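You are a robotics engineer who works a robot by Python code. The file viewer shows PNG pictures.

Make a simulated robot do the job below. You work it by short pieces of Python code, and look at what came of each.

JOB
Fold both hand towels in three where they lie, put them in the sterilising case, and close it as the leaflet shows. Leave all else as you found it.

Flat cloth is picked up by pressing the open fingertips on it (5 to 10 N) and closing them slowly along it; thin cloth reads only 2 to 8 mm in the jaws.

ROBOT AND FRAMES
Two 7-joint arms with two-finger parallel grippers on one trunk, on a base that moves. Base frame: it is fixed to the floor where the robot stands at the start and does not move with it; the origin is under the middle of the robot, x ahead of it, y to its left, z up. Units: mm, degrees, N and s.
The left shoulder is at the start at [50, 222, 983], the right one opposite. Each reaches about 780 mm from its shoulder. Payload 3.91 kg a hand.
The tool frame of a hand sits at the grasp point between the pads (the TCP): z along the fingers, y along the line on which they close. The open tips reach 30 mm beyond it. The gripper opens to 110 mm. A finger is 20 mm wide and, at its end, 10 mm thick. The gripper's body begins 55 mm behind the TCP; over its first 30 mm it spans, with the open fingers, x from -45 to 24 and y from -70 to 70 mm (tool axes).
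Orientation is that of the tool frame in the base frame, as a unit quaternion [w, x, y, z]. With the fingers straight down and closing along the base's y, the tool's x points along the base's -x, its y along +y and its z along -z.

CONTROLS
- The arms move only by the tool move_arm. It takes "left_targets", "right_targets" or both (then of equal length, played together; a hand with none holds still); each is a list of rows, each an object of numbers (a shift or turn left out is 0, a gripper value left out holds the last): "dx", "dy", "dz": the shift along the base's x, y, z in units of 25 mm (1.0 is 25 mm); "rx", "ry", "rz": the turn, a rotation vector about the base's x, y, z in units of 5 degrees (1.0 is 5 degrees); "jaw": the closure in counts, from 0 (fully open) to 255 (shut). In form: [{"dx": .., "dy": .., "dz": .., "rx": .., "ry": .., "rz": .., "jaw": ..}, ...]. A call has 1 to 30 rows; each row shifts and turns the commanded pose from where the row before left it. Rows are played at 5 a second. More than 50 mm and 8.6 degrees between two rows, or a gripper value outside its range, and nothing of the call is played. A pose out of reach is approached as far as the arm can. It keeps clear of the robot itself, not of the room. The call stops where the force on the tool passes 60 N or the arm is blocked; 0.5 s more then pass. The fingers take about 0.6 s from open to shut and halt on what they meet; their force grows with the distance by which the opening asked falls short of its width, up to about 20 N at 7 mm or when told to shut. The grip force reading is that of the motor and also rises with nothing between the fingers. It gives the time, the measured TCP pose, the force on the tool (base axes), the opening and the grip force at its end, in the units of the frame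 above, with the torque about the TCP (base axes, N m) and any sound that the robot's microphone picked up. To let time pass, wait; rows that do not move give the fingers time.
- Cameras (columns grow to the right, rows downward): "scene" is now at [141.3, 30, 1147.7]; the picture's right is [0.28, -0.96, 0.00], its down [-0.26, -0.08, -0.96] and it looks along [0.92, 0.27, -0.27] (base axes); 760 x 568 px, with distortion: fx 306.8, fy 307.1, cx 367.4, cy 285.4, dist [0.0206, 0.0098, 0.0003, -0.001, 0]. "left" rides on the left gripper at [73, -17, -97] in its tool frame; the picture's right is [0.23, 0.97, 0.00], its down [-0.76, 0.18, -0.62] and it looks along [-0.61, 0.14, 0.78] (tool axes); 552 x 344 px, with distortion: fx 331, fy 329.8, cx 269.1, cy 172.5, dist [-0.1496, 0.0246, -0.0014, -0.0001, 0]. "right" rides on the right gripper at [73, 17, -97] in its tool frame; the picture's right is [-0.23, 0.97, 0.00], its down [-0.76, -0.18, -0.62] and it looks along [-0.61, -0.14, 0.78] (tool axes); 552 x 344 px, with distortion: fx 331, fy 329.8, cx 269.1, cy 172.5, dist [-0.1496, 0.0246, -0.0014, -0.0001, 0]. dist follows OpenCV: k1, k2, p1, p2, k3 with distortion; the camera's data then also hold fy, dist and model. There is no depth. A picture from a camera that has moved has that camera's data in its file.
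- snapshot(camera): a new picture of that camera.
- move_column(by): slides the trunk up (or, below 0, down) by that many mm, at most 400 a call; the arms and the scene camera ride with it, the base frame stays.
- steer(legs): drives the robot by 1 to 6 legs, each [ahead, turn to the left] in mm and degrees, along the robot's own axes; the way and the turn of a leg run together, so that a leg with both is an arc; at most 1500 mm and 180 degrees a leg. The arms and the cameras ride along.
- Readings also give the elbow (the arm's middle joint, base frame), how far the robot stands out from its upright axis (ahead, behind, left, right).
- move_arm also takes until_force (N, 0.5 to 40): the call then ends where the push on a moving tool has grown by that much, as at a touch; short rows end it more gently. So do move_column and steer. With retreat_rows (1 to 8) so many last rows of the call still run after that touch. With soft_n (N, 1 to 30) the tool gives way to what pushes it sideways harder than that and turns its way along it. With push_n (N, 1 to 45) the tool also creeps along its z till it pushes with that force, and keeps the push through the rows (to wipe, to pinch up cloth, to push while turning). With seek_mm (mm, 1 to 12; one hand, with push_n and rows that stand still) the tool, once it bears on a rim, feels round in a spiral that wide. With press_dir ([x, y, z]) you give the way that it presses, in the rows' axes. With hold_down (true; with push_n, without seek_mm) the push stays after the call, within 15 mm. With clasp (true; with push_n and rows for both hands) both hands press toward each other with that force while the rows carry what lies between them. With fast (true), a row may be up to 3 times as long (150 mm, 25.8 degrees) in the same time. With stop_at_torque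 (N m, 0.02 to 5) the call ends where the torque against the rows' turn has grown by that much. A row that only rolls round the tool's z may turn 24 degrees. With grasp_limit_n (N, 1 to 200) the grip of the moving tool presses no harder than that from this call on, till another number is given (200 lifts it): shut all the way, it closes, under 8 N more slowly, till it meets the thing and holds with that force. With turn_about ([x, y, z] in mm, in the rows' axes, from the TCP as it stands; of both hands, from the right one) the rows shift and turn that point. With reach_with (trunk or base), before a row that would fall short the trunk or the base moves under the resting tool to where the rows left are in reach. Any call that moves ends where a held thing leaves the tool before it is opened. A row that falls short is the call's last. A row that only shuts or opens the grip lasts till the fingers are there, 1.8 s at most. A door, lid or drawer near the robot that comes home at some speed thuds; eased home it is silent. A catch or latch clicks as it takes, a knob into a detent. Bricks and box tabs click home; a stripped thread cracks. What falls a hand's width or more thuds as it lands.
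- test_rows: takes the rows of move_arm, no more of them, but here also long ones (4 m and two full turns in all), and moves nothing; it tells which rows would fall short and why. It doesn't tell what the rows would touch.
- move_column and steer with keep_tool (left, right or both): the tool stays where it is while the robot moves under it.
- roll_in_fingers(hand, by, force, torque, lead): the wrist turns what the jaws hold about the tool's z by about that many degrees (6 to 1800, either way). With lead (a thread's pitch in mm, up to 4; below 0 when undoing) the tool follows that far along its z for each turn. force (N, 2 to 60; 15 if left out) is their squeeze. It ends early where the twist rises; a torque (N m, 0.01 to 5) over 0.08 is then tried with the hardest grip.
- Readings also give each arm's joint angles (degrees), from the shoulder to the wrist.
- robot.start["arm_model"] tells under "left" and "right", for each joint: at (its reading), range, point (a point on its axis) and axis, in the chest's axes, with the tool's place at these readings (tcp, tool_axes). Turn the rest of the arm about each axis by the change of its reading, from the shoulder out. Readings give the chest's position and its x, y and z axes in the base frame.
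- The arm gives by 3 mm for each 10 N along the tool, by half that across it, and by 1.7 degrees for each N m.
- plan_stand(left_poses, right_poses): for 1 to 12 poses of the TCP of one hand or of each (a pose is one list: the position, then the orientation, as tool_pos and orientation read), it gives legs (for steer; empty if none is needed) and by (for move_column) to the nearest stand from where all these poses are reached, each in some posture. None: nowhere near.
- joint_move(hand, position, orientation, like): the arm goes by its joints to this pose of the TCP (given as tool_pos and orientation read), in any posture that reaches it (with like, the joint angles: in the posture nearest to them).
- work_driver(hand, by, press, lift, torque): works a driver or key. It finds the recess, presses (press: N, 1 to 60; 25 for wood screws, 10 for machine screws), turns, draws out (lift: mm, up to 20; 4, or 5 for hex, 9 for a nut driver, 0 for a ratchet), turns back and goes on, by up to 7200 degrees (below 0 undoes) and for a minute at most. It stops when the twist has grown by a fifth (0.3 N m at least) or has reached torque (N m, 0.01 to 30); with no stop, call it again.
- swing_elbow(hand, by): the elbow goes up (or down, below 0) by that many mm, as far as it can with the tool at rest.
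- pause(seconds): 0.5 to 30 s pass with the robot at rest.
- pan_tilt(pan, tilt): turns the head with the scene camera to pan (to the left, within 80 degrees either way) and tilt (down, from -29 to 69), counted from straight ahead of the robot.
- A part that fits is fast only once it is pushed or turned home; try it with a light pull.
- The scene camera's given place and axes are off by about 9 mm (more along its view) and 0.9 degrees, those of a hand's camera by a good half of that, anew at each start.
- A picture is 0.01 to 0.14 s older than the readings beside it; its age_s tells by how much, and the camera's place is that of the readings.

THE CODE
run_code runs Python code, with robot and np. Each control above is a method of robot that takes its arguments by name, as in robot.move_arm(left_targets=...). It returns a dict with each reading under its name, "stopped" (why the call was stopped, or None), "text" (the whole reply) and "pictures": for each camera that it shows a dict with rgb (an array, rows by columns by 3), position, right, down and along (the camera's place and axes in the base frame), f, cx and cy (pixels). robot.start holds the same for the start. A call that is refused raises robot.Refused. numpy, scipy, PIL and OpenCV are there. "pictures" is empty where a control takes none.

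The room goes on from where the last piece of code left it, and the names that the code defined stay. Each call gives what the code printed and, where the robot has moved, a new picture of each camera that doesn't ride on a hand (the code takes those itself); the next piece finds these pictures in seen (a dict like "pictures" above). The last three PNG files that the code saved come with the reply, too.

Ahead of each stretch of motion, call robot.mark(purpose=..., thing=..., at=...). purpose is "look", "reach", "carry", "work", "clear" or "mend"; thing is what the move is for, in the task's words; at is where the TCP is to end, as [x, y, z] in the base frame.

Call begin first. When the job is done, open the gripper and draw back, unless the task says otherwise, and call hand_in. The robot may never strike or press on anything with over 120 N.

Request:
begin()

```text
The code runs in /workdir/runs/start0.
clock: 0.0
left_tool_pos: [294.4, 275.2, 1106.4]
left_orientation: [0.0, 0.0, 1.0, 0.001]
left_force: [-0.3, 1.2, -0.4]
left_wrist_torque: [-0.01, -0.03, 0.03]
left_grip_width: 110.2
left_grip_force: 0.0
left_joint angles: [-2.4, 132.7, 41.0, 101.7, -37.6, 107.6, -142.2]
left_elbow: [72.6, 434.0, 1193.9]
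right_tool_pos: [341.3, -22.8, 1097.5]
right_orientation: [0.001, 0.0, 1.0, 0.0]
right_force: [0.3, -0.6, 1.3]
right_wrist_torque: [-0.01, -0.03, 0.0]
right_grip_width: 109.9
right_grip_force: 0.1
right_joint angles: [124.8, 13.7, -73.8, 82.7, -56.1, 115.2, -98.1]
right_elbow: [287.4, -274.7, 1153.1]
trunk travel left (down, up): [-225.0, 257.0]
robot x, y, heading: [1.0, -0.8, 0.0]
stands out: [386.0, 293.0, 507.0, 340.0]
chest position: [0.8, -1.3, 983.1]
chest axes: [[1.0, 0.0, 0.0], [0.0, 1.0, 0.0], [0.0, 0.0, 1.0]]
head pan, tilt: [16.5, 15.7]
at 0 s; pictures: scene
```

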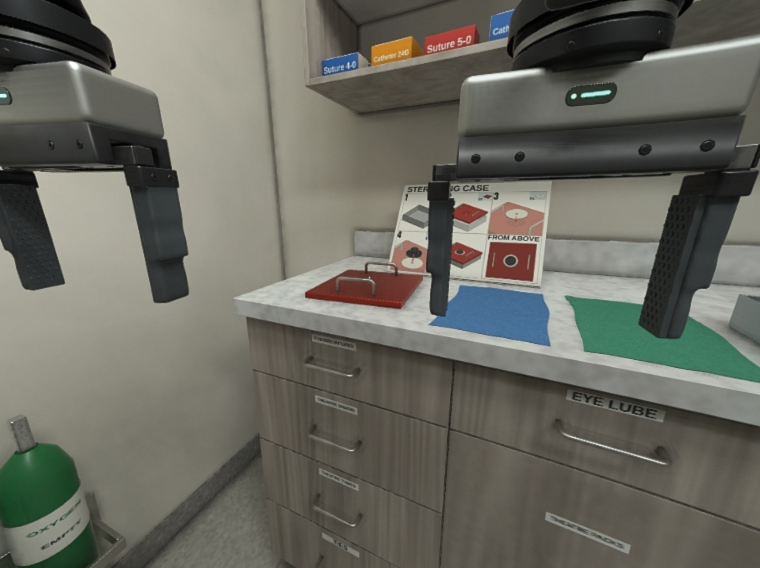

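```python
from PIL import Image
import cv2, json
print(robot.start.keys())
print(json.dumps(robot.start['arm_model'],default=str)[:3500])
def save(p,name,scale=1):
    im=Image.fromarray(p['rgb'])
    if scale!=1: im=im.resize((int(im.width*scale),int(im.height*scale)),Image.LANCZOS)
    im.save(name)
for c in ['scene','left','right']:
    r=robot.snapshot(camera=c)
    p=r['pictures'][c]
    print({k:v for k,v in p.items() if k!='rgb'})
    save(p,c+'.png',2 if c=='scene' else 1.5)
```

```text
dict_keys(['stopped', 'text', 'clock', 'left_tool_pos', 'left_orientation', 'left_force', 'left_wrist_torque', 'left_grip_width', 'left_grip_force', 'left_joint angles', 'left_elbow', 'right_tool_pos', 'right_orientation', 'right_force', 'right_wrist_torque', 'right_grip_width', 'right_grip_force', 'right_joint angles', 'right_elbow', 'trunk travel left (down, up)', 'robot x, y, heading', 'stands out', 'chest position', 'chest axes', 'head pan, tilt', 'pictures', 'arm_model'])
{"left": {"at": [-2.38, 132.73, 40.99, 101.69, -37.59, 107.64, -142.15], "range": [[-66.0, 170.0], [-23.0, 147.0], [-147.0, 147.0], [2.0, 144.0], [-164.0, 164.0], [-115.0, 115.0], [-172.0, 172.0]], "point": [[50.0, 157.8, 0.0], [50.0, 222.2, 0.0], [52.5, 287.8, 60.5], [73.9, 431.9, 210.8], [146.9, 390.6, 253.8], [294.3, 276.1, 313.2], [294.3, 276.1, 258.2]], "axis": [[0.0, -1.0, 0.0], [0.9991, 0.0, -0.0415], [-0.0282, -0.7345, -0.678], [0.6323, 0.5122, -0.5812], [-0.7525, 0.5846, -0.3033], [0.6135, 0.7897, 0.0], [-0.0002, 0.0001, 1.0]], "slides": [false, false, false, false, false, false, false], "tcp": [294.3, 276.1, 123.2], "tool_axes": [[-1.0, -0.0001, -0.0002], [-0.0001, 1.0, -0.0001], [0.0002, -0.0001, -1.0]]}, "right": {"at": [124.82, 13.67, -73.81, 82.71, -56.1, 115.16, -98.11], "range": [[-66.0, 170.0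], [-23.0, 147.0], [-147.0, 147.0], [2.0, 144.0], [-164.0, 164.0], [-115.0, 115.0], [-172.0, 172.0]], "point": [[50.0, -157.8, 0.0], [50.0, -222.2, 0.0], [121.2, -243.3, 49.5], [287.9, -273.9, 172.3], [315.5, -198.4, 221.6], [340.6, -23.1, 305.0], [340.6, -23.0, 250.0]], "axis": [[0.0, -1.0, 0.0], [0.571, 0.0, -0.821], [0.7977, -0.2364, 0.5548], [-0.6024, -0.2709, 0.7508], [0.1282, 0.8956, 0.426], [-0.9899, 0.1418, -0.0002], [0.0003, 0.0008, -1.0]], "slides": [false, false, false, false, false, false, false], "tcp": [340.7, -22.9, 115.0], "tool_axes": [[-1.0, 0.0008, -0.0003], [0.0008, 1.0, 0.0008], [0.0003, 0.0008, -1.0]]}}
{'position': array([ 141.3,   30. , 1147.7]), 'right': array([ 0.2833, -0.959 ,  0.    ]), 'down': array([-0.2601, -0.0768, -0.9625]), 'along': array([ 0.9231,  0.2727, -0.2712]), 'f': 306.8, 'cx': 367.4, 'cy': 285.4, 'fy': 307.1, 'dist': array([ 0.0206,  0.0098,  0.0003, -0.001 ,  0.    ]), 'model': 'radial', 'age_s': 0.025}
{'position': array([ 221.1,  259.5, 1203.6]), 'right': array([-0.2265,  0.974 , -0.0012]), 'down': array([0.7621, 0.178 , 0.6226]), 'along': array([ 0.6066,  0.1401, -0.7826]), 'f': 331.0, 'cx': 269.1, 'cy': 172.5, 'fy': 329.8, 'dist': array([-1.496e-01,  2.460e-02, -1.400e-03, -1.000e-04,  0.000e+00]), 'model': 'radial', 'age_s': 0.024}
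{'position': array([ 267.5,   -7.4, 1195. ]), 'right': array([0.2277, 0.9738, 0.001 ]), 'down': array([ 0.7615, -0.1786,  0.6232]), 'along': array([ 0.6069, -0.1411, -0.7821]), 'f': 331.0, 'cx': 269.1, 'cy': 172.5, 'fy': 329.8, 'dist': array([-1.496e-01,  2.460e-02, -1.400e-03, -1.000e-04,  0.000e+00]), 'model': 'radial', 'age_s': 0.046}
at 0 s; pictures: scene.png, left.png, right.png
```

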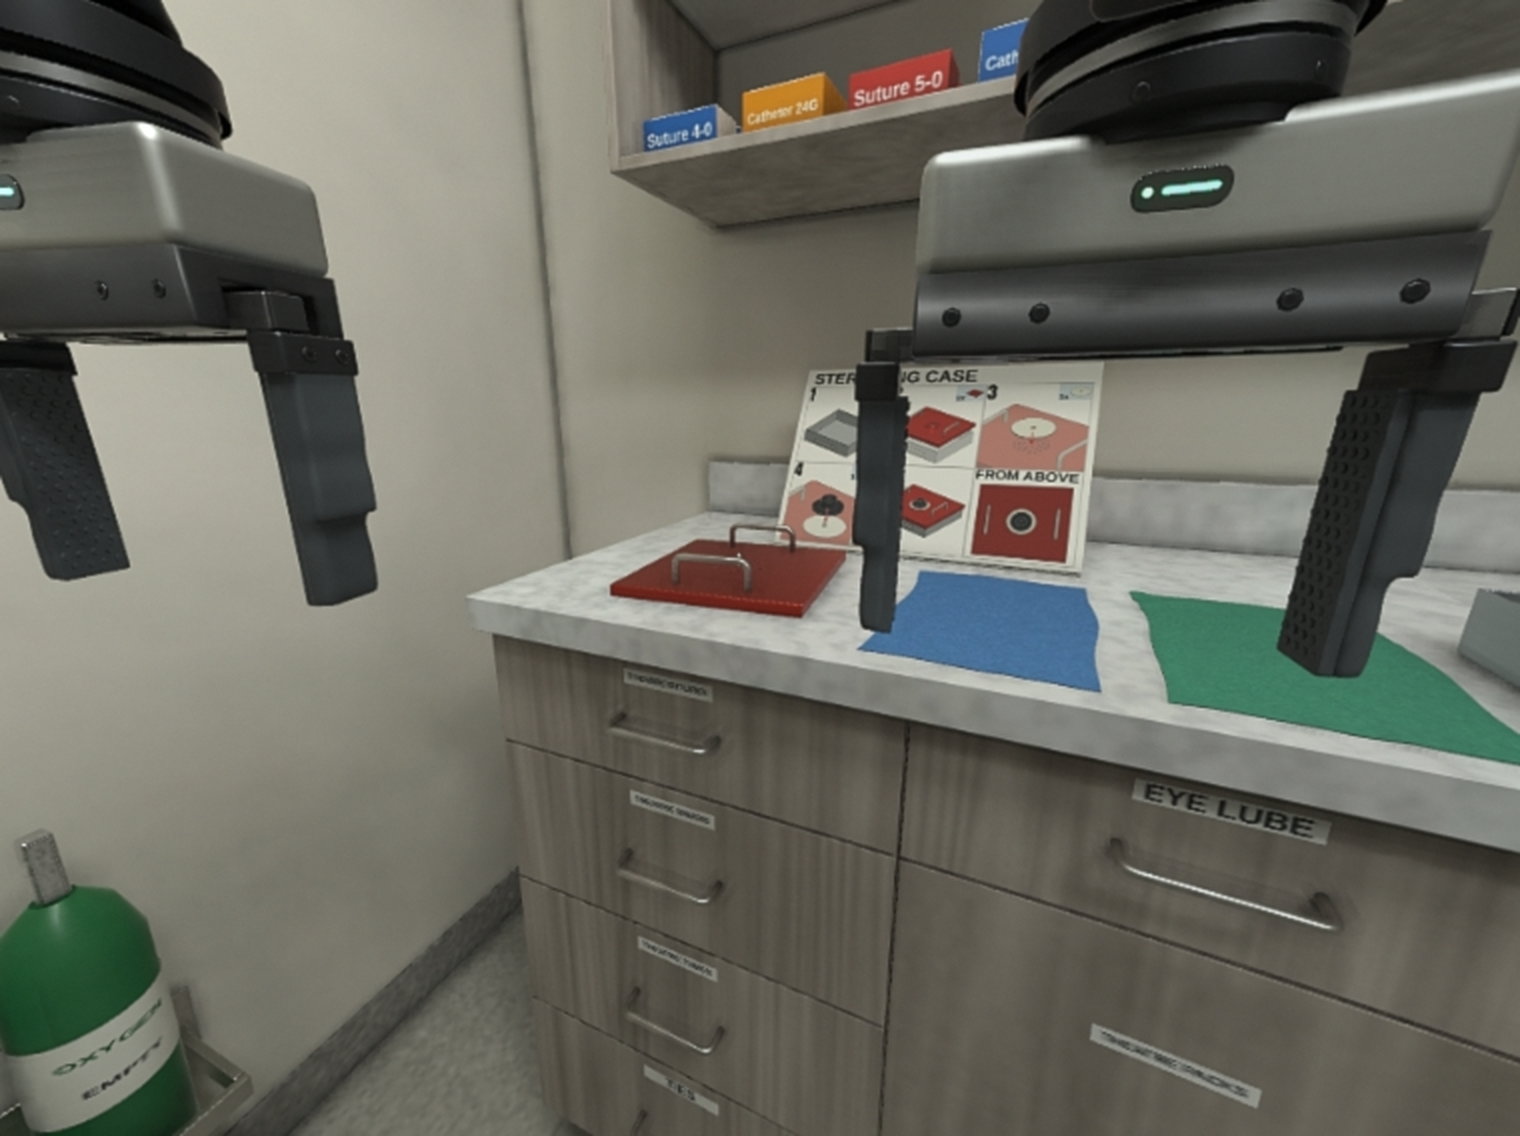

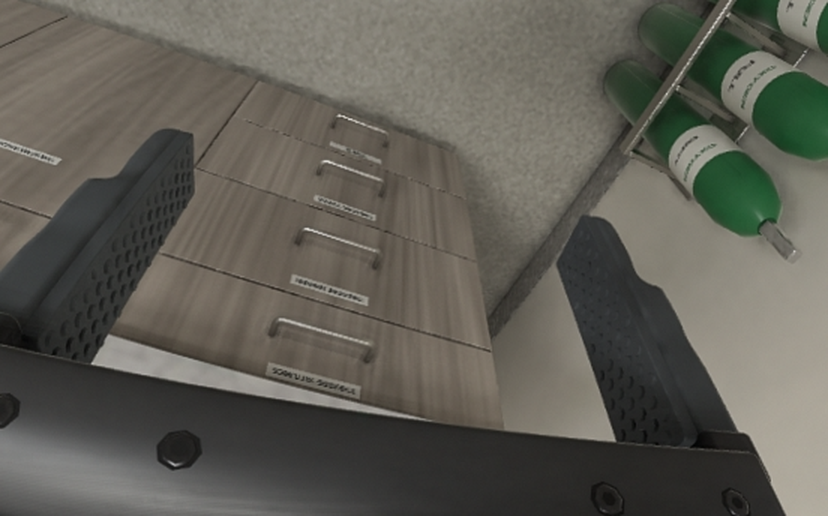

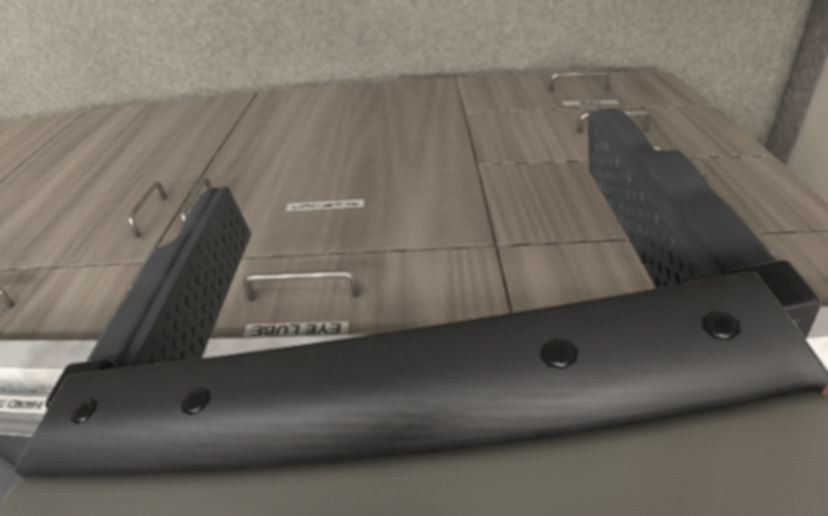

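```python
from scipy.spatial.transform import Rotation as Rot
np.set_printoptions(precision=1,suppress=True,linewidth=160)
def K(p): return np.array([[p['f'],0,p['cx']],[0,p.get('fy',p['f']),p['cy']],[0,0,1.]])
def Rc(p): return np.array([p['right'],p['down'],p['along']],float).T
def ray(p,uv):
    n=cv2.undistortPointsIter(np.array(uv,float).reshape(-1,1,2),K(p),np.array(p['dist']),None,None,(3,100,1e-9)).reshape(-1,2)
    d=np.c_[n,np.ones(len(n))]@Rc(p).T
    return d/np.linalg.norm(d,axis=1,keepdims=True)
def onz(p,uv,z):
    d=ray(p,uv); o=np.array(p['position'])
    return o+d*((z-o[2])/d[:,2:3])
def proj(p,X):
    X=(np.array(X,float).reshape(-1,3)-p['position'])@Rc(p)
    return cv2.projectPoints(X,np.zeros(3),np.zeros(3),K(p),np.array(p['dist']))[0].reshape(-1,2)
def tri(obs):
    A=np.zeros((3,3));b=np.zeros(3)
    for p,uv in obs:
        d=ray(p,uv)[0];M=np.eye(3)-np.outer(d,d);A+=M;b+=M@p['position']
    X=np.linalg.solve(A,b)
    return X,[np.round(proj(p,X)[0]-uv,1) for p,uv in obs]
def snap(c):
    return robot.snapshot(camera=c)['pictures'][c]
def crop(p,box,name,s=4):
    Image.fromarray(p['rgb']).crop(box).resize((int((box[2]-box[0])*s),int((box[3]-box[1])*s)),Image.LANCZOS).save(name)
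S0=snap('scene')
crop(S0,(380,170,560,300),'leaf.png',7)
robot.mark(purpose='look',thing='sterilising case and towels',at=[341,-23,1097])
r=robot.pan_tilt(pan=-28,tilt=20)
print(r['text'])
S1=snap('scene'); save(S1,'scene.png',2)
```

```text
clock: 1.5
left_tool_pos: [294.4, 275.2, 1106.4]
left_orientation: [0.0, 0.0, 1.0, 0.001]
left_force: [-0.9, 0.6, 0.4]
left_wrist_torque: [-0.02, -0.03, -0.02]
left_grip_width: 110.2
left_grip_force: 0.0
left_joint angles: [-2.4, 132.7, 41.0, 101.7, -37.6, 107.6, -142.2]
left_elbow: [72.6, 434.0, 1193.9]
right_tool_pos: [341.3, -22.8, 1097.5]
right_orientation: [0.001, 0.0, 1.0, 0.0]
right_force: [-0.1, -0.8, 1.1]
right_wrist_torque: [0.01, 0.01, 0.04]
right_grip_width: 109.9
right_grip_force: 0.2
right_joint angles: [124.8, 13.7, -73.8, 82.7, -56.1, 115.2, -98.1]
right_elbow: [287.4, -274.7, 1153.1]
trunk travel left (down, up): [-225.0, 257.0]
robot x, y, heading: [1.0, -0.8, 0.0]
stands out: [386.0, 293.0, 507.0, 340.0]
chest position: [0.8, -1.3, 983.1]
chest axes: [[1.0, 0.0, 0.0], [0.0, 1.0, 0.0], [0.0, 0.0, 1.0]]
head pan, tilt: [-27.9, 19.9]
at 2 s; pictures: scene, leaf.png, scene.png
```

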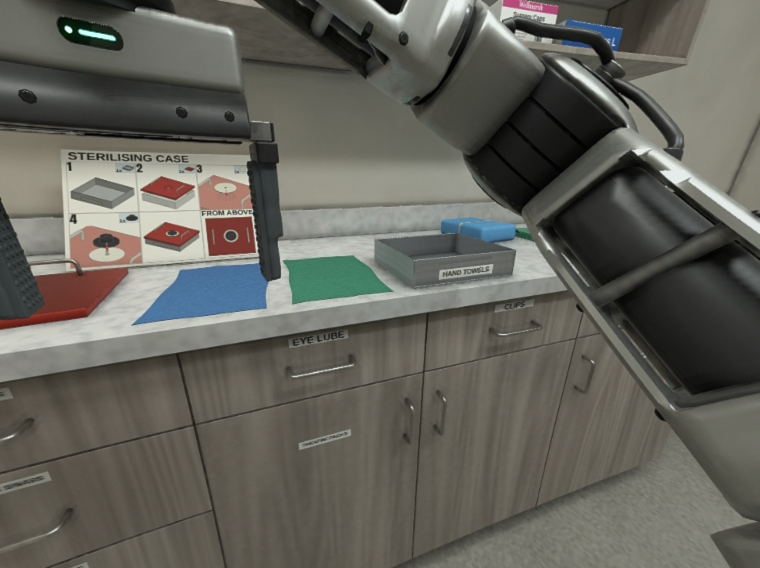

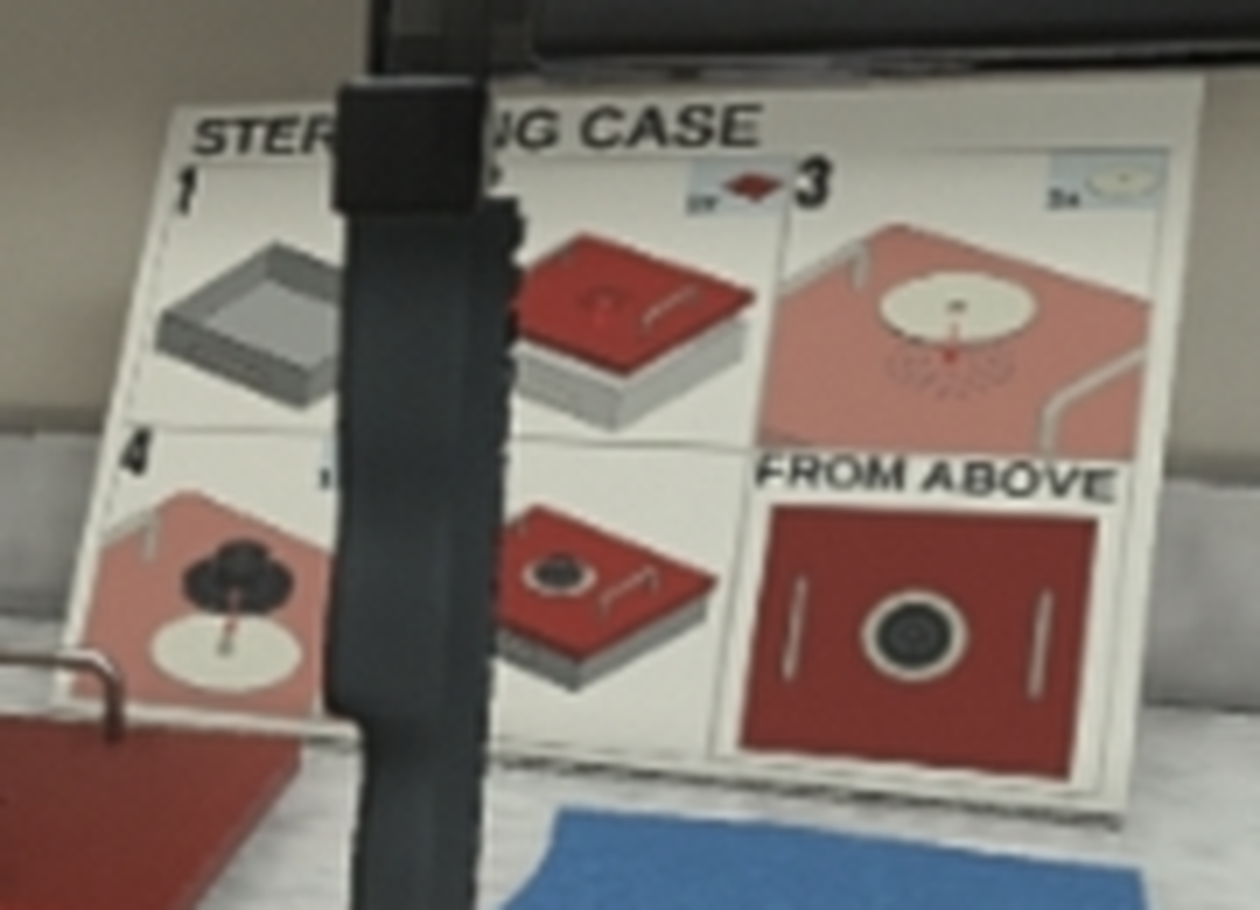

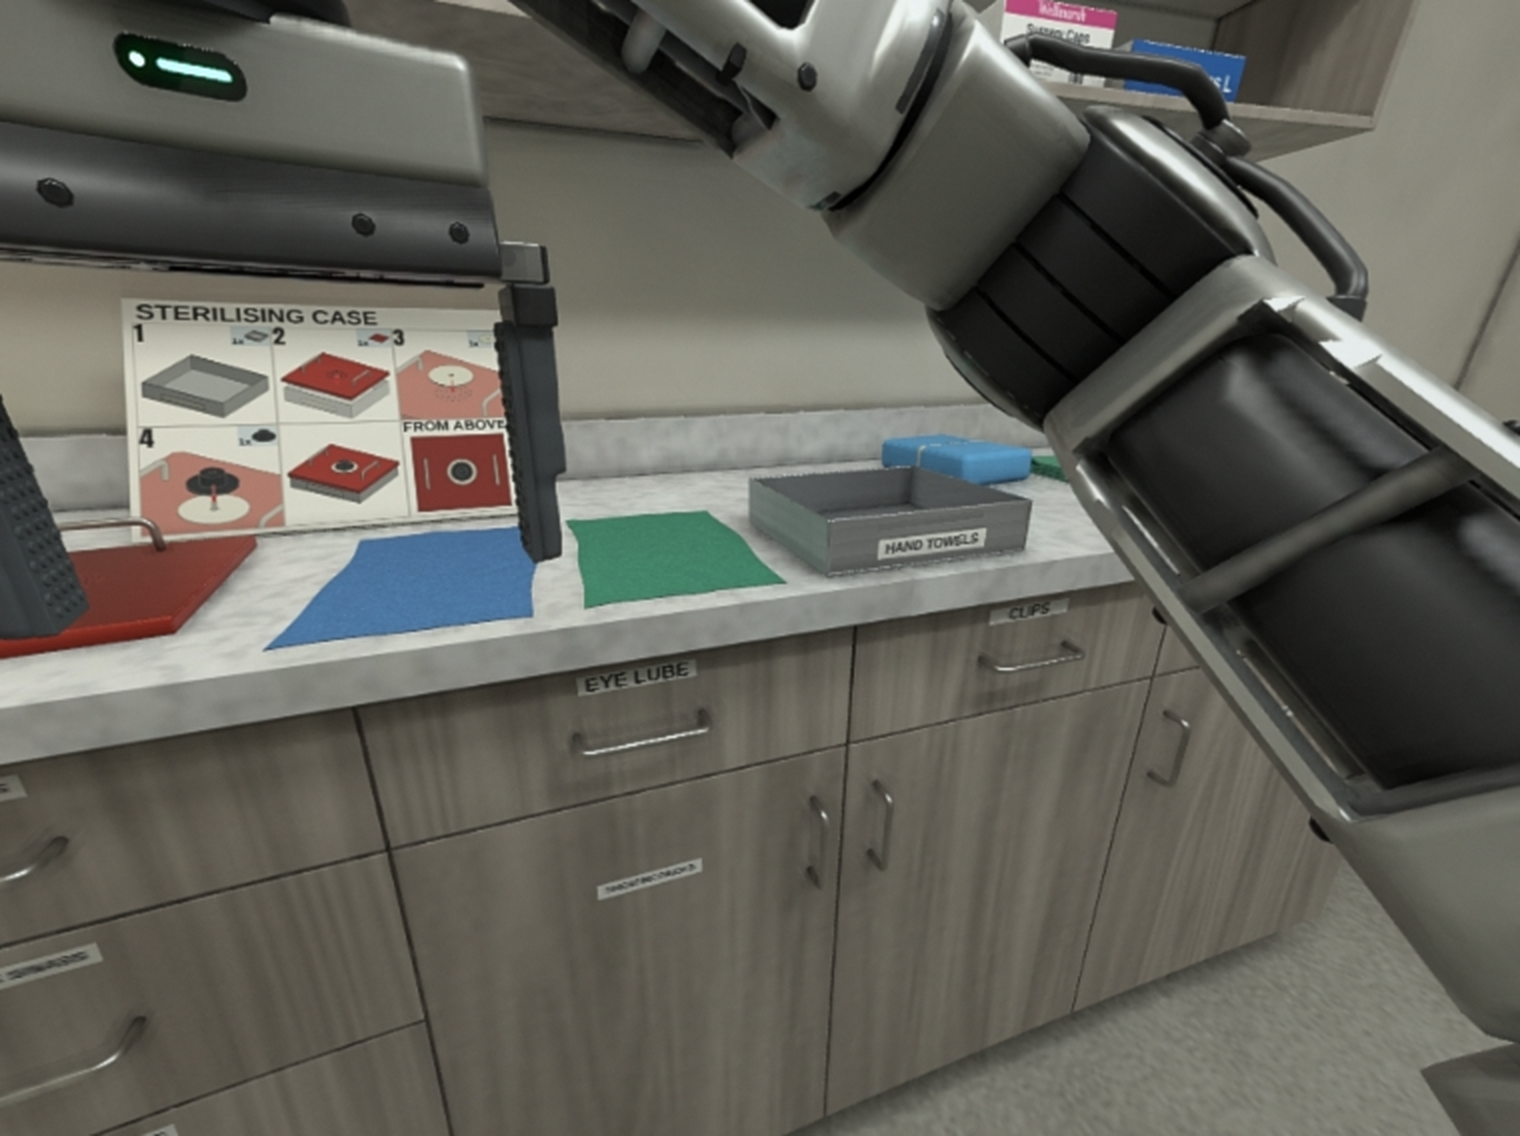

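```python
R0=snap('right'); L0=snap('left')
print(S1['position'],S1['along'])
# handle EYE LUBE ends
print(tri([(S0,(557,424)),(S1,(288,371)),(R0,(355/1.5,292/1.5))]))
print(tri([(S0,(661,453)),(S1,(352,358)),(R0,(252/1.5,295/1.5))]))
# drawer junctions
print(tri([(S0,(449,429)),(S1,(195,425)),(R0,(497/1.5,246/1.5))]))
for z in (880,900,920):
    print(z)
    print(onz(S1,[(133,325),(266,308),(179,271),(293,303),(392,291),(354,256),(283,260),(414,288),(512,275),(375,262)],z))
    print(onz(S0,[(430,324),(550,346),(460,286),(543,294),(584,351),(565,296),(234,298),(306,298),(401,308),(423,276)],z))
crop(S1,(50,140,280,280),'leaf.png',6)
crop(S1,(360,200,560,310),'a.png',6)
```

```text
[ 132.9  -49.2 1140. ] [ 0.8 -0.4 -0.3]
(array([ 588.5, -132.9,  824.8]), [array([3.3, 2.9]), array([-2.7,  0.3]), array([-0.1,  1.5])])
(array([ 566.8, -240.6,  827.9]), [array([3.7, 3.4]), array([-3.5,  1.1]), array([-2.3,  2.2])])
(array([620.6,  17.5, 751.6]), [array([1.8, 2.2]), array([-3.7,  0.7]), array([-0.7,  1.5])])
880
[[ 779.2   88.6  880. ]
 [ 743.4 -136.2  880. ]
 [1120.1   29.1  880. ]
 [ 743.1 -192.   880. ]
 [ 704.6 -417.8  880. ]
 [1044.  -480.5  880. ]
 [1103.8 -257.   880. ]
 [ 696.8 -475.8  880. ]
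 [ 655.  -772.3  880. ]
 [ 945.4 -506.5  880. ]]
[[ 788.7   76.1  880. ]
 [ 747.  -149.9  880. ]
 [1129.6   13.7  880. ]
 [1109.2 -217.2  880. ]
 [ 743.2 -203.   880. ]
 [1105.7 -271.7  880. ]
 [ 822.5  620.1  880. ]
 [ 878.9  427.5  880. ]
 [ 873.1  156.8  880. ]
 [1229.2  142.2  880. ]]
900
[[ 729.5   78.   900. ]
 [ 696.4 -129.5  900. ]
 [1044.1   23.1  900. ]
 [ 696.2 -181.   900. ]
 [ 660.6 -389.4  900. ]
 [ 973.9 -447.3  900. ]
 [1029.1 -241.   900. ]
 [ 653.4 -443.   900. ]
 [ 614.8 -716.7  900. ]
 [ 882.9 -471.3  900. ]]
[[ 740.4   72.6  900. ]
 [ 701.8 -136.4  900. ]
 [1055.7   14.9  900. ]
 [1036.9 -198.7  900. ]
 [ 698.2 -185.6  900. ]
 [1033.6 -249.1  900. ]
 [ 771.6  576.   900. ]
 [ 823.8  397.8  900. ]
 [ 818.5  147.3  900. ]
 [1147.9  133.8  900. ]]
920
[[ 679.8   67.4  920. ]
 [ 649.5 -122.8  920. ]
 [ 968.2   17.   920. ]
 [ 649.2 -170.1  920. ]
 [ 616.6 -361.1  920. ]
 [ 903.8 -414.2  920. ]
 [ 954.4 -225.   920. ]
 [ 610.1 -410.2  920. ]
 [ 574.6 -661.   920. ]
 [ 820.4 -436.1  920. ]]
[[ 692.    69.2  920. ]
 [ 656.5 -123.   920. ]
 [ 981.9   16.2  920. ]
 [ 964.6 -180.2  920. ]
 [ 653.2 -168.2  920. ]
 [ 961.6 -226.6  920. ]
 [ 720.8  531.9  920. ]
 [ 768.7  368.1  920. ]
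 [ 763.8  137.9  920. ]
 [1066.6  125.4  920. ]]
at 2 s; pictures: leaf.png, a.png
```

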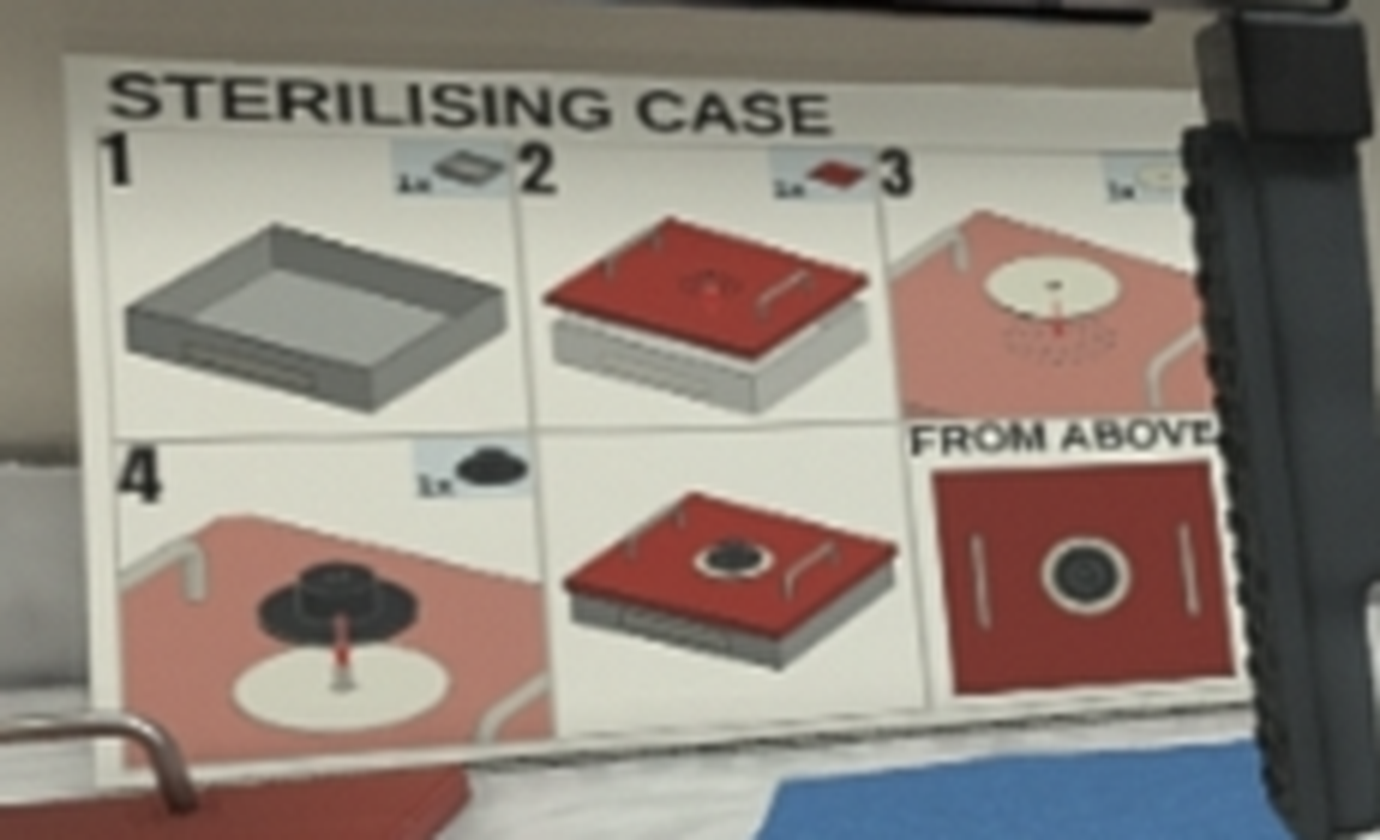

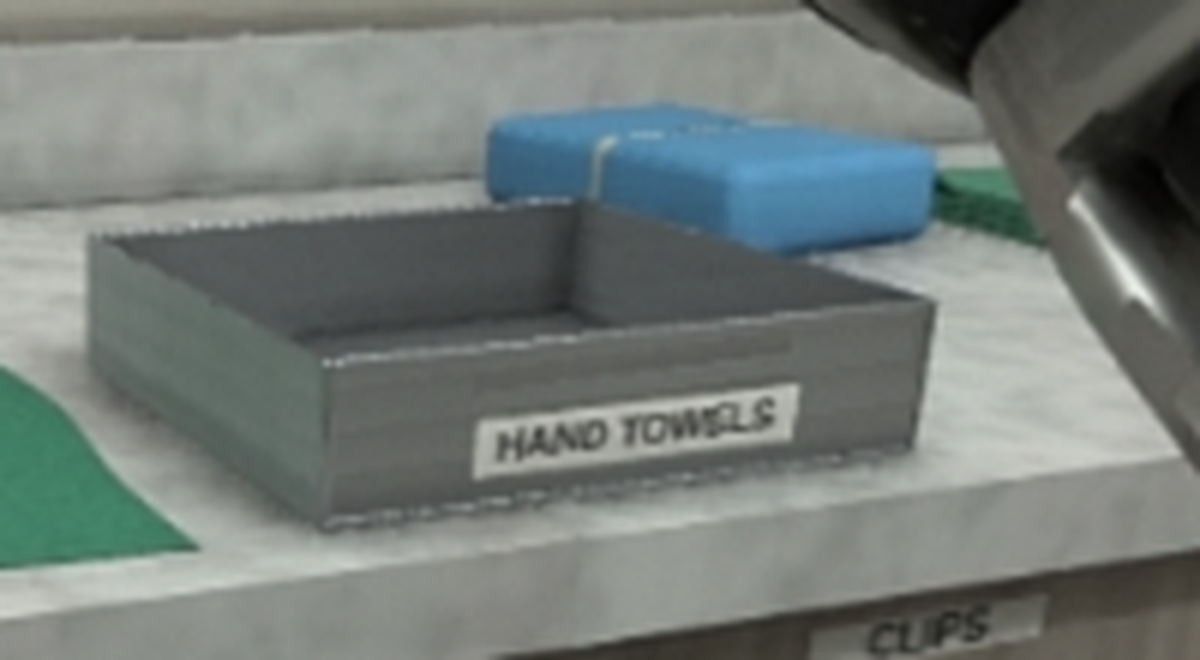

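```python
im=Image.fromarray(L0['rgb']).crop((150,70,300,280)).rotate(180).resize((900,1260),Image.LANCZOS); im.save('a.png')
crop(S0,(280,320,480,568),'b.png',5)
crop(S0,(225,230,480,370),'c.png',6)
```

```text
at 2 s; pictures: a.png, b.png, c.png
```

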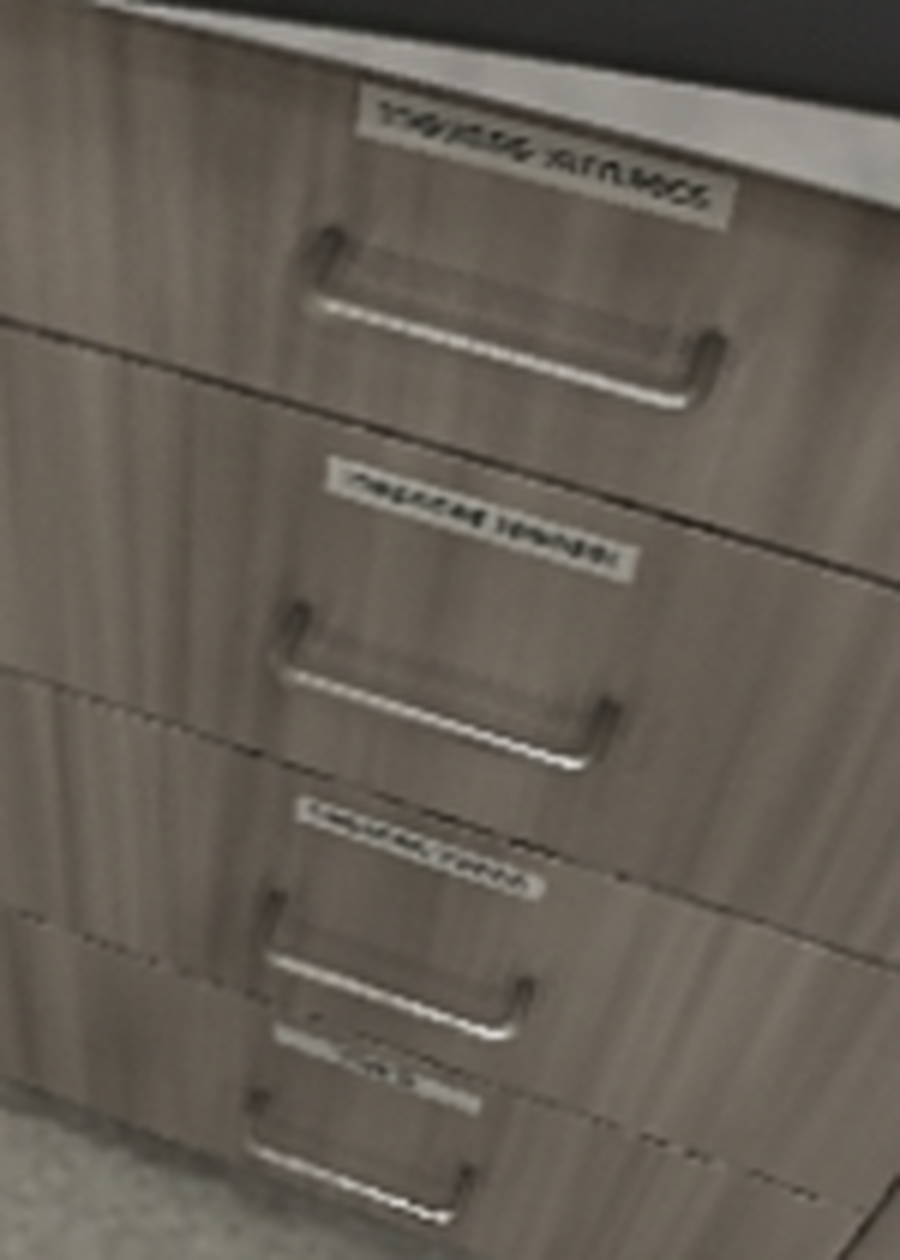

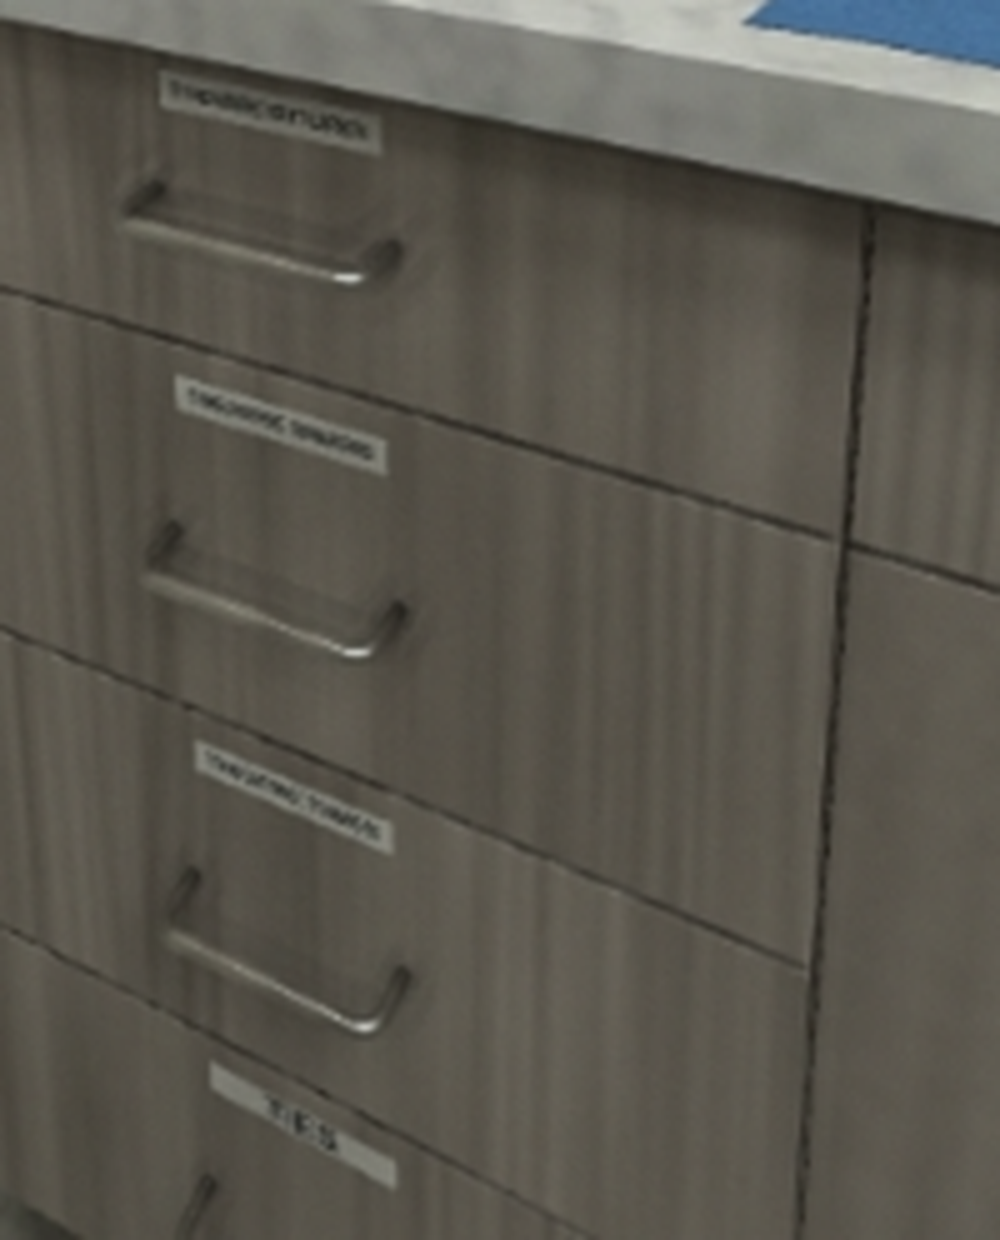

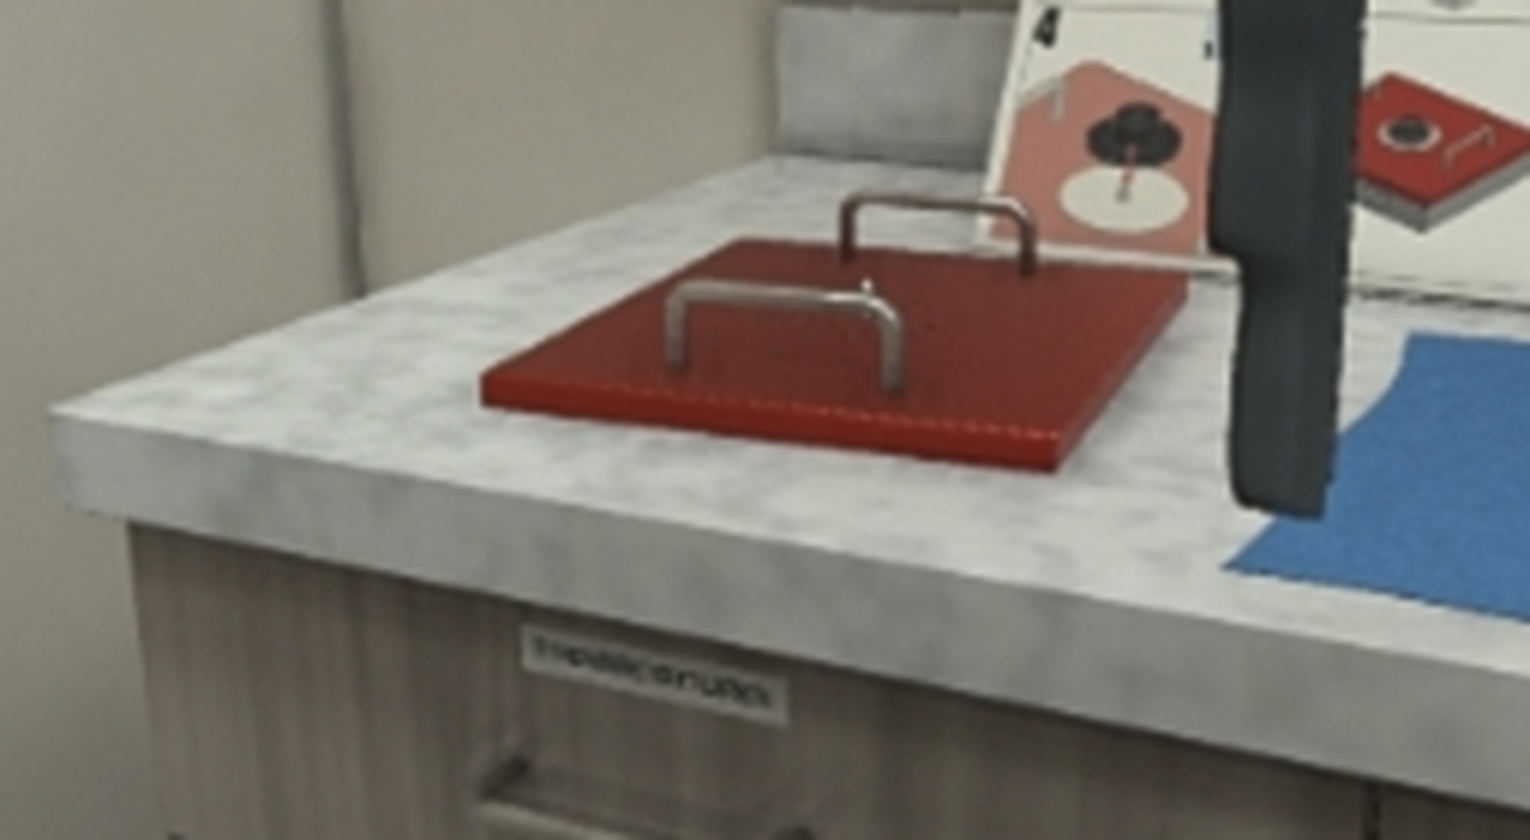

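```python
# drawer corner points seen in several cameras
print(tri([(S0,(253,369)),(L0,(491/1.5,350/1.5))]))
print(tri([(S0,(260,436)),(L0,(477/1.5,262/1.5))]))
print(tri([(S0,(446,513)),(L0,(197/1.5,168/1.5)),(R0,(480/1.5,164/1.5)),(S1,(213,511))]))
print(tri([(S1,(423,372)),(R0,(154/1.5,263/1.5))]))
def onplane(p,uv,X0,n):
    d=ray(p,uv);o=np.array(p['position']);n=np.array(n,float)
    return o+d*(((np.array(X0)-o)@n)/(d@n))[:,None]
th=np.radians(-9.5); n=np.array([np.cos(th),np.sin(th),0])
for off in (0,-25):
    X0=np.array([620,17.5,0])+off*n
    print(onplane(S0,[(234,298),(238,315),(453,338),(453,361)],X0,n))
    print(onplane(S1,[(178,331),(178,353),(428,293),(428,312)],X0,n))
for off in (250,300,575):
    print(off,onplane(S0,[(306,86),(358,113)],np.array([620,17.5,0])+off*n,n),onplane(S1,[(687,64),(350,72)],np.array([620,17.5,0])+off*n,n))
print(onplane(S0,[(355,255),(355,231)],np.array([620,17.5,0])+560*n,n))
```

```text
(array([723.7, 504.2, 732.3]), [array([-0.4,  0.4]), array([-0.3,  0.5])])
(array([725.9, 507.1, 527. ]), [array([-0.6,  0.7]), array([-0.5,  0.7])])
(array([641. ,  20.2, 529.8]), [array([-3.6,  4.5]), array([-2.3, -0.2]), array([-1.7,  3.6]), array([-2.4,  0.5])])
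(array([ 552.5, -392.5,  751.2]), [array([-3.6,  3.1]), array([-5.1,  2.1])])
[[703.6 517.  926.7]
 [702.5 510.8 886. ]
 [621.5  26.2 929.2]
 [621.   23.3 888.2]]
[[ 618.1    6.4  923.2]
 [ 619.2   12.7  887.5]
 [ 550.5 -398.   931.8]
 [ 550.  -400.9  892.6]]
[[673.9 491.3 938.4]
 [673.  485.4 899.8]
 [596.1  26.4 940.7]
 [595.7  23.6 901.9]]
[[ 592.3    3.4  934.7]
 [ 593.3    9.4  900.9]
 [ 528.2 -379.4  942.9]
 [ 527.8 -382.2  905.8]]
250 [[ 941.8  425.8 1416.2]
 [ 917.8  282.4 1342.2]] [[  647.4 -1333.2  1414.6]
 [  809.1  -367.3  1333.7]]
300 [[ 997.1  453.1 1434.7]
 [ 971.4  299.8 1355.6]] [[  683.2 -1422.4  1433.6]
 [  856.1  -389.4  1347.1]]
575 [[1301.1  603.5 1536.7]
 [1266.3  395.7 1429.5]] [[  879.9 -1913.2  1538.6]
 [ 1114.6  -511.   1421.1]]
[[1253.2  408.4  939. ]
 [1253.   407.3 1030.7]]
at 2 s; pictures: none, as the robot has not moved
```

```python
def brief(r,hands=('left','right')):
    print('t',r['clock'],'stopped',r['stopped'],'base',r['robot x, y, heading'],'chest',r['chest position'])
    for h in hands:
        print(' ',h,r[h+'_tool_pos'],r[h+'_orientation'],'F',r[h+'_force'],'w',r[h+'_grip_width'],'g',r[h+'_grip_force'],'q',r[h+'_joint angles'],'el',r[h+'_elbow'])
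    for l in r['text'].split('\n'):
        if ':' not in l or l.split(':')[0] not in r or 'sound' in l: print('  >',l)
robot.mark(purpose='look',thing='filter and retainer of the sterilising case',at=[341,-23,1097])
r=robot.move_column(by=220,keep_tool='both'); brief(r); print(r['stands out'])
S2=snap('scene'); save(S2,'scene.png',2)
```

```text
t 5.3 stopped None base [1.0, -0.8, 0.0] chest [-0.8, 0.3, 1202.7]
  left [294.1, 276.5, 1105.7] [0.0, 0.0, 1.0, 0.001] F [0.4, -0.7, 0.2] w 110.2 g 0.0 q [-12.3, 117.0, 25.1, 133.7, -63.2, 79.7, -129.8] el [96.5, 483.6, 1338.1]
  right [339.7, -22.5, 1096.8] [0.001, 0.0, 1.0, 0.0] F [0.1, -0.6, 0.5] w 109.9 g 0.0 q [104.0, 21.1, -87.7, 111.6, -75.2, 91.9, -89.0] el [326.8, -309.6, 1273.8]
[395.0, 293.0, 556.0, 363.0]
at 5 s; pictures: scene, scene.png
```

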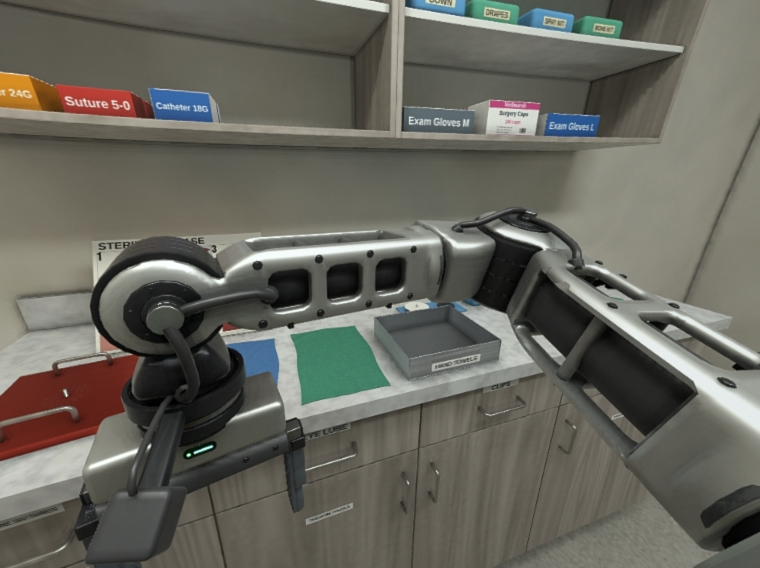

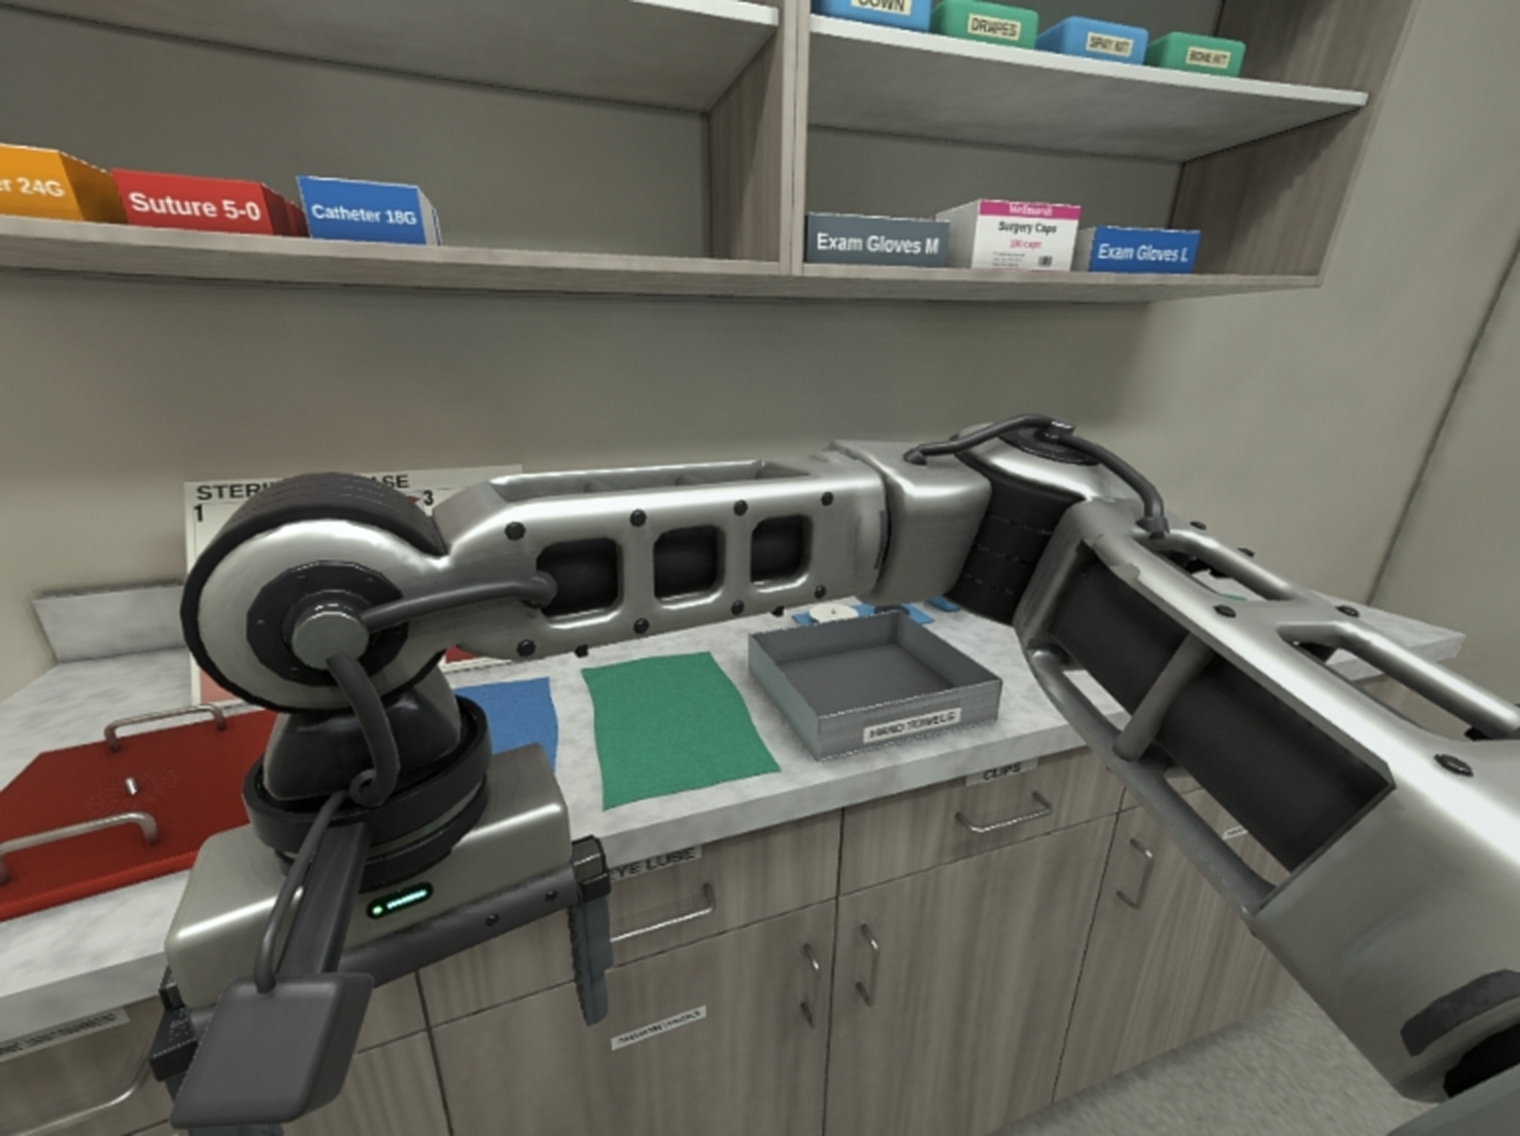

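```python
crop(S2,(270,280,520,420),'a.png',6)
crop(S1,(270,210,520,350),'b.png',6)
for nm,a,b in [('g nl',(293,303),(302,404)),('g nr',(392.5,291),(390,385)),('g fr',(354,256),(354.5,326)),('g fl',(283.5,260),(291,334)),
  ('case nl top',(414,260),(409.5,359)),('case nr top',(516,250),(500.5,340)),('case fl top',(375,239.5),(374,317.5)),('case fr top',(457,233.5),(449,305.5)),('case nl bot',(414,287.5),(410,379.5)),('shelf r',(687,64),(659,143))]:
    print(nm,tri([(S1,a),(S2,b)]))
```

```text
g nl (array([ 636.1, -167.2,  925.6]), [array([ 0.1, -0. ]), array([-0.1,  0. ])])
g nr (array([ 602.5, -353.5,  926.1]), [array([ 0.2, -0. ]), array([-0.2, -0. ])])
g fr (array([ 892.5, -407.9,  923.3]), [array([-0.3, -0. ]), array([ 0.3, -0. ])])
g fl (array([ 928.2, -221.3,  926.8]), [array([ 0.2, -0. ]), array([-0.2,  0. ])])
case nl top (array([ 592.1, -394. ,  985.7]), [array([0.4, 0. ]), array([-0.4, -0. ])])
case nr top (array([ 556.2, -634.1,  985.8]), [array([-0.2, -0. ]), array([0.1, 0. ])])
case fl top (array([ 809. , -428.7,  983.1]), [array([-0.2, -0. ]), array([ 0.1, -0. ])])
case fr top (array([ 774.3, -671.4,  983.1]), [array([-0.4, -0. ]), array([0.4, 0. ])])
case nl bot (array([ 598.1, -402.5,  926.3]), [array([0.6, 0. ]), array([-0.5, -0.1])])
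shelf r (array([  712.8, -1493.4,  1448.9]), [array([-0.5,  0.1]), array([ 0.4, -0. ])])
at 5 s; pictures: a.png, b.png
```

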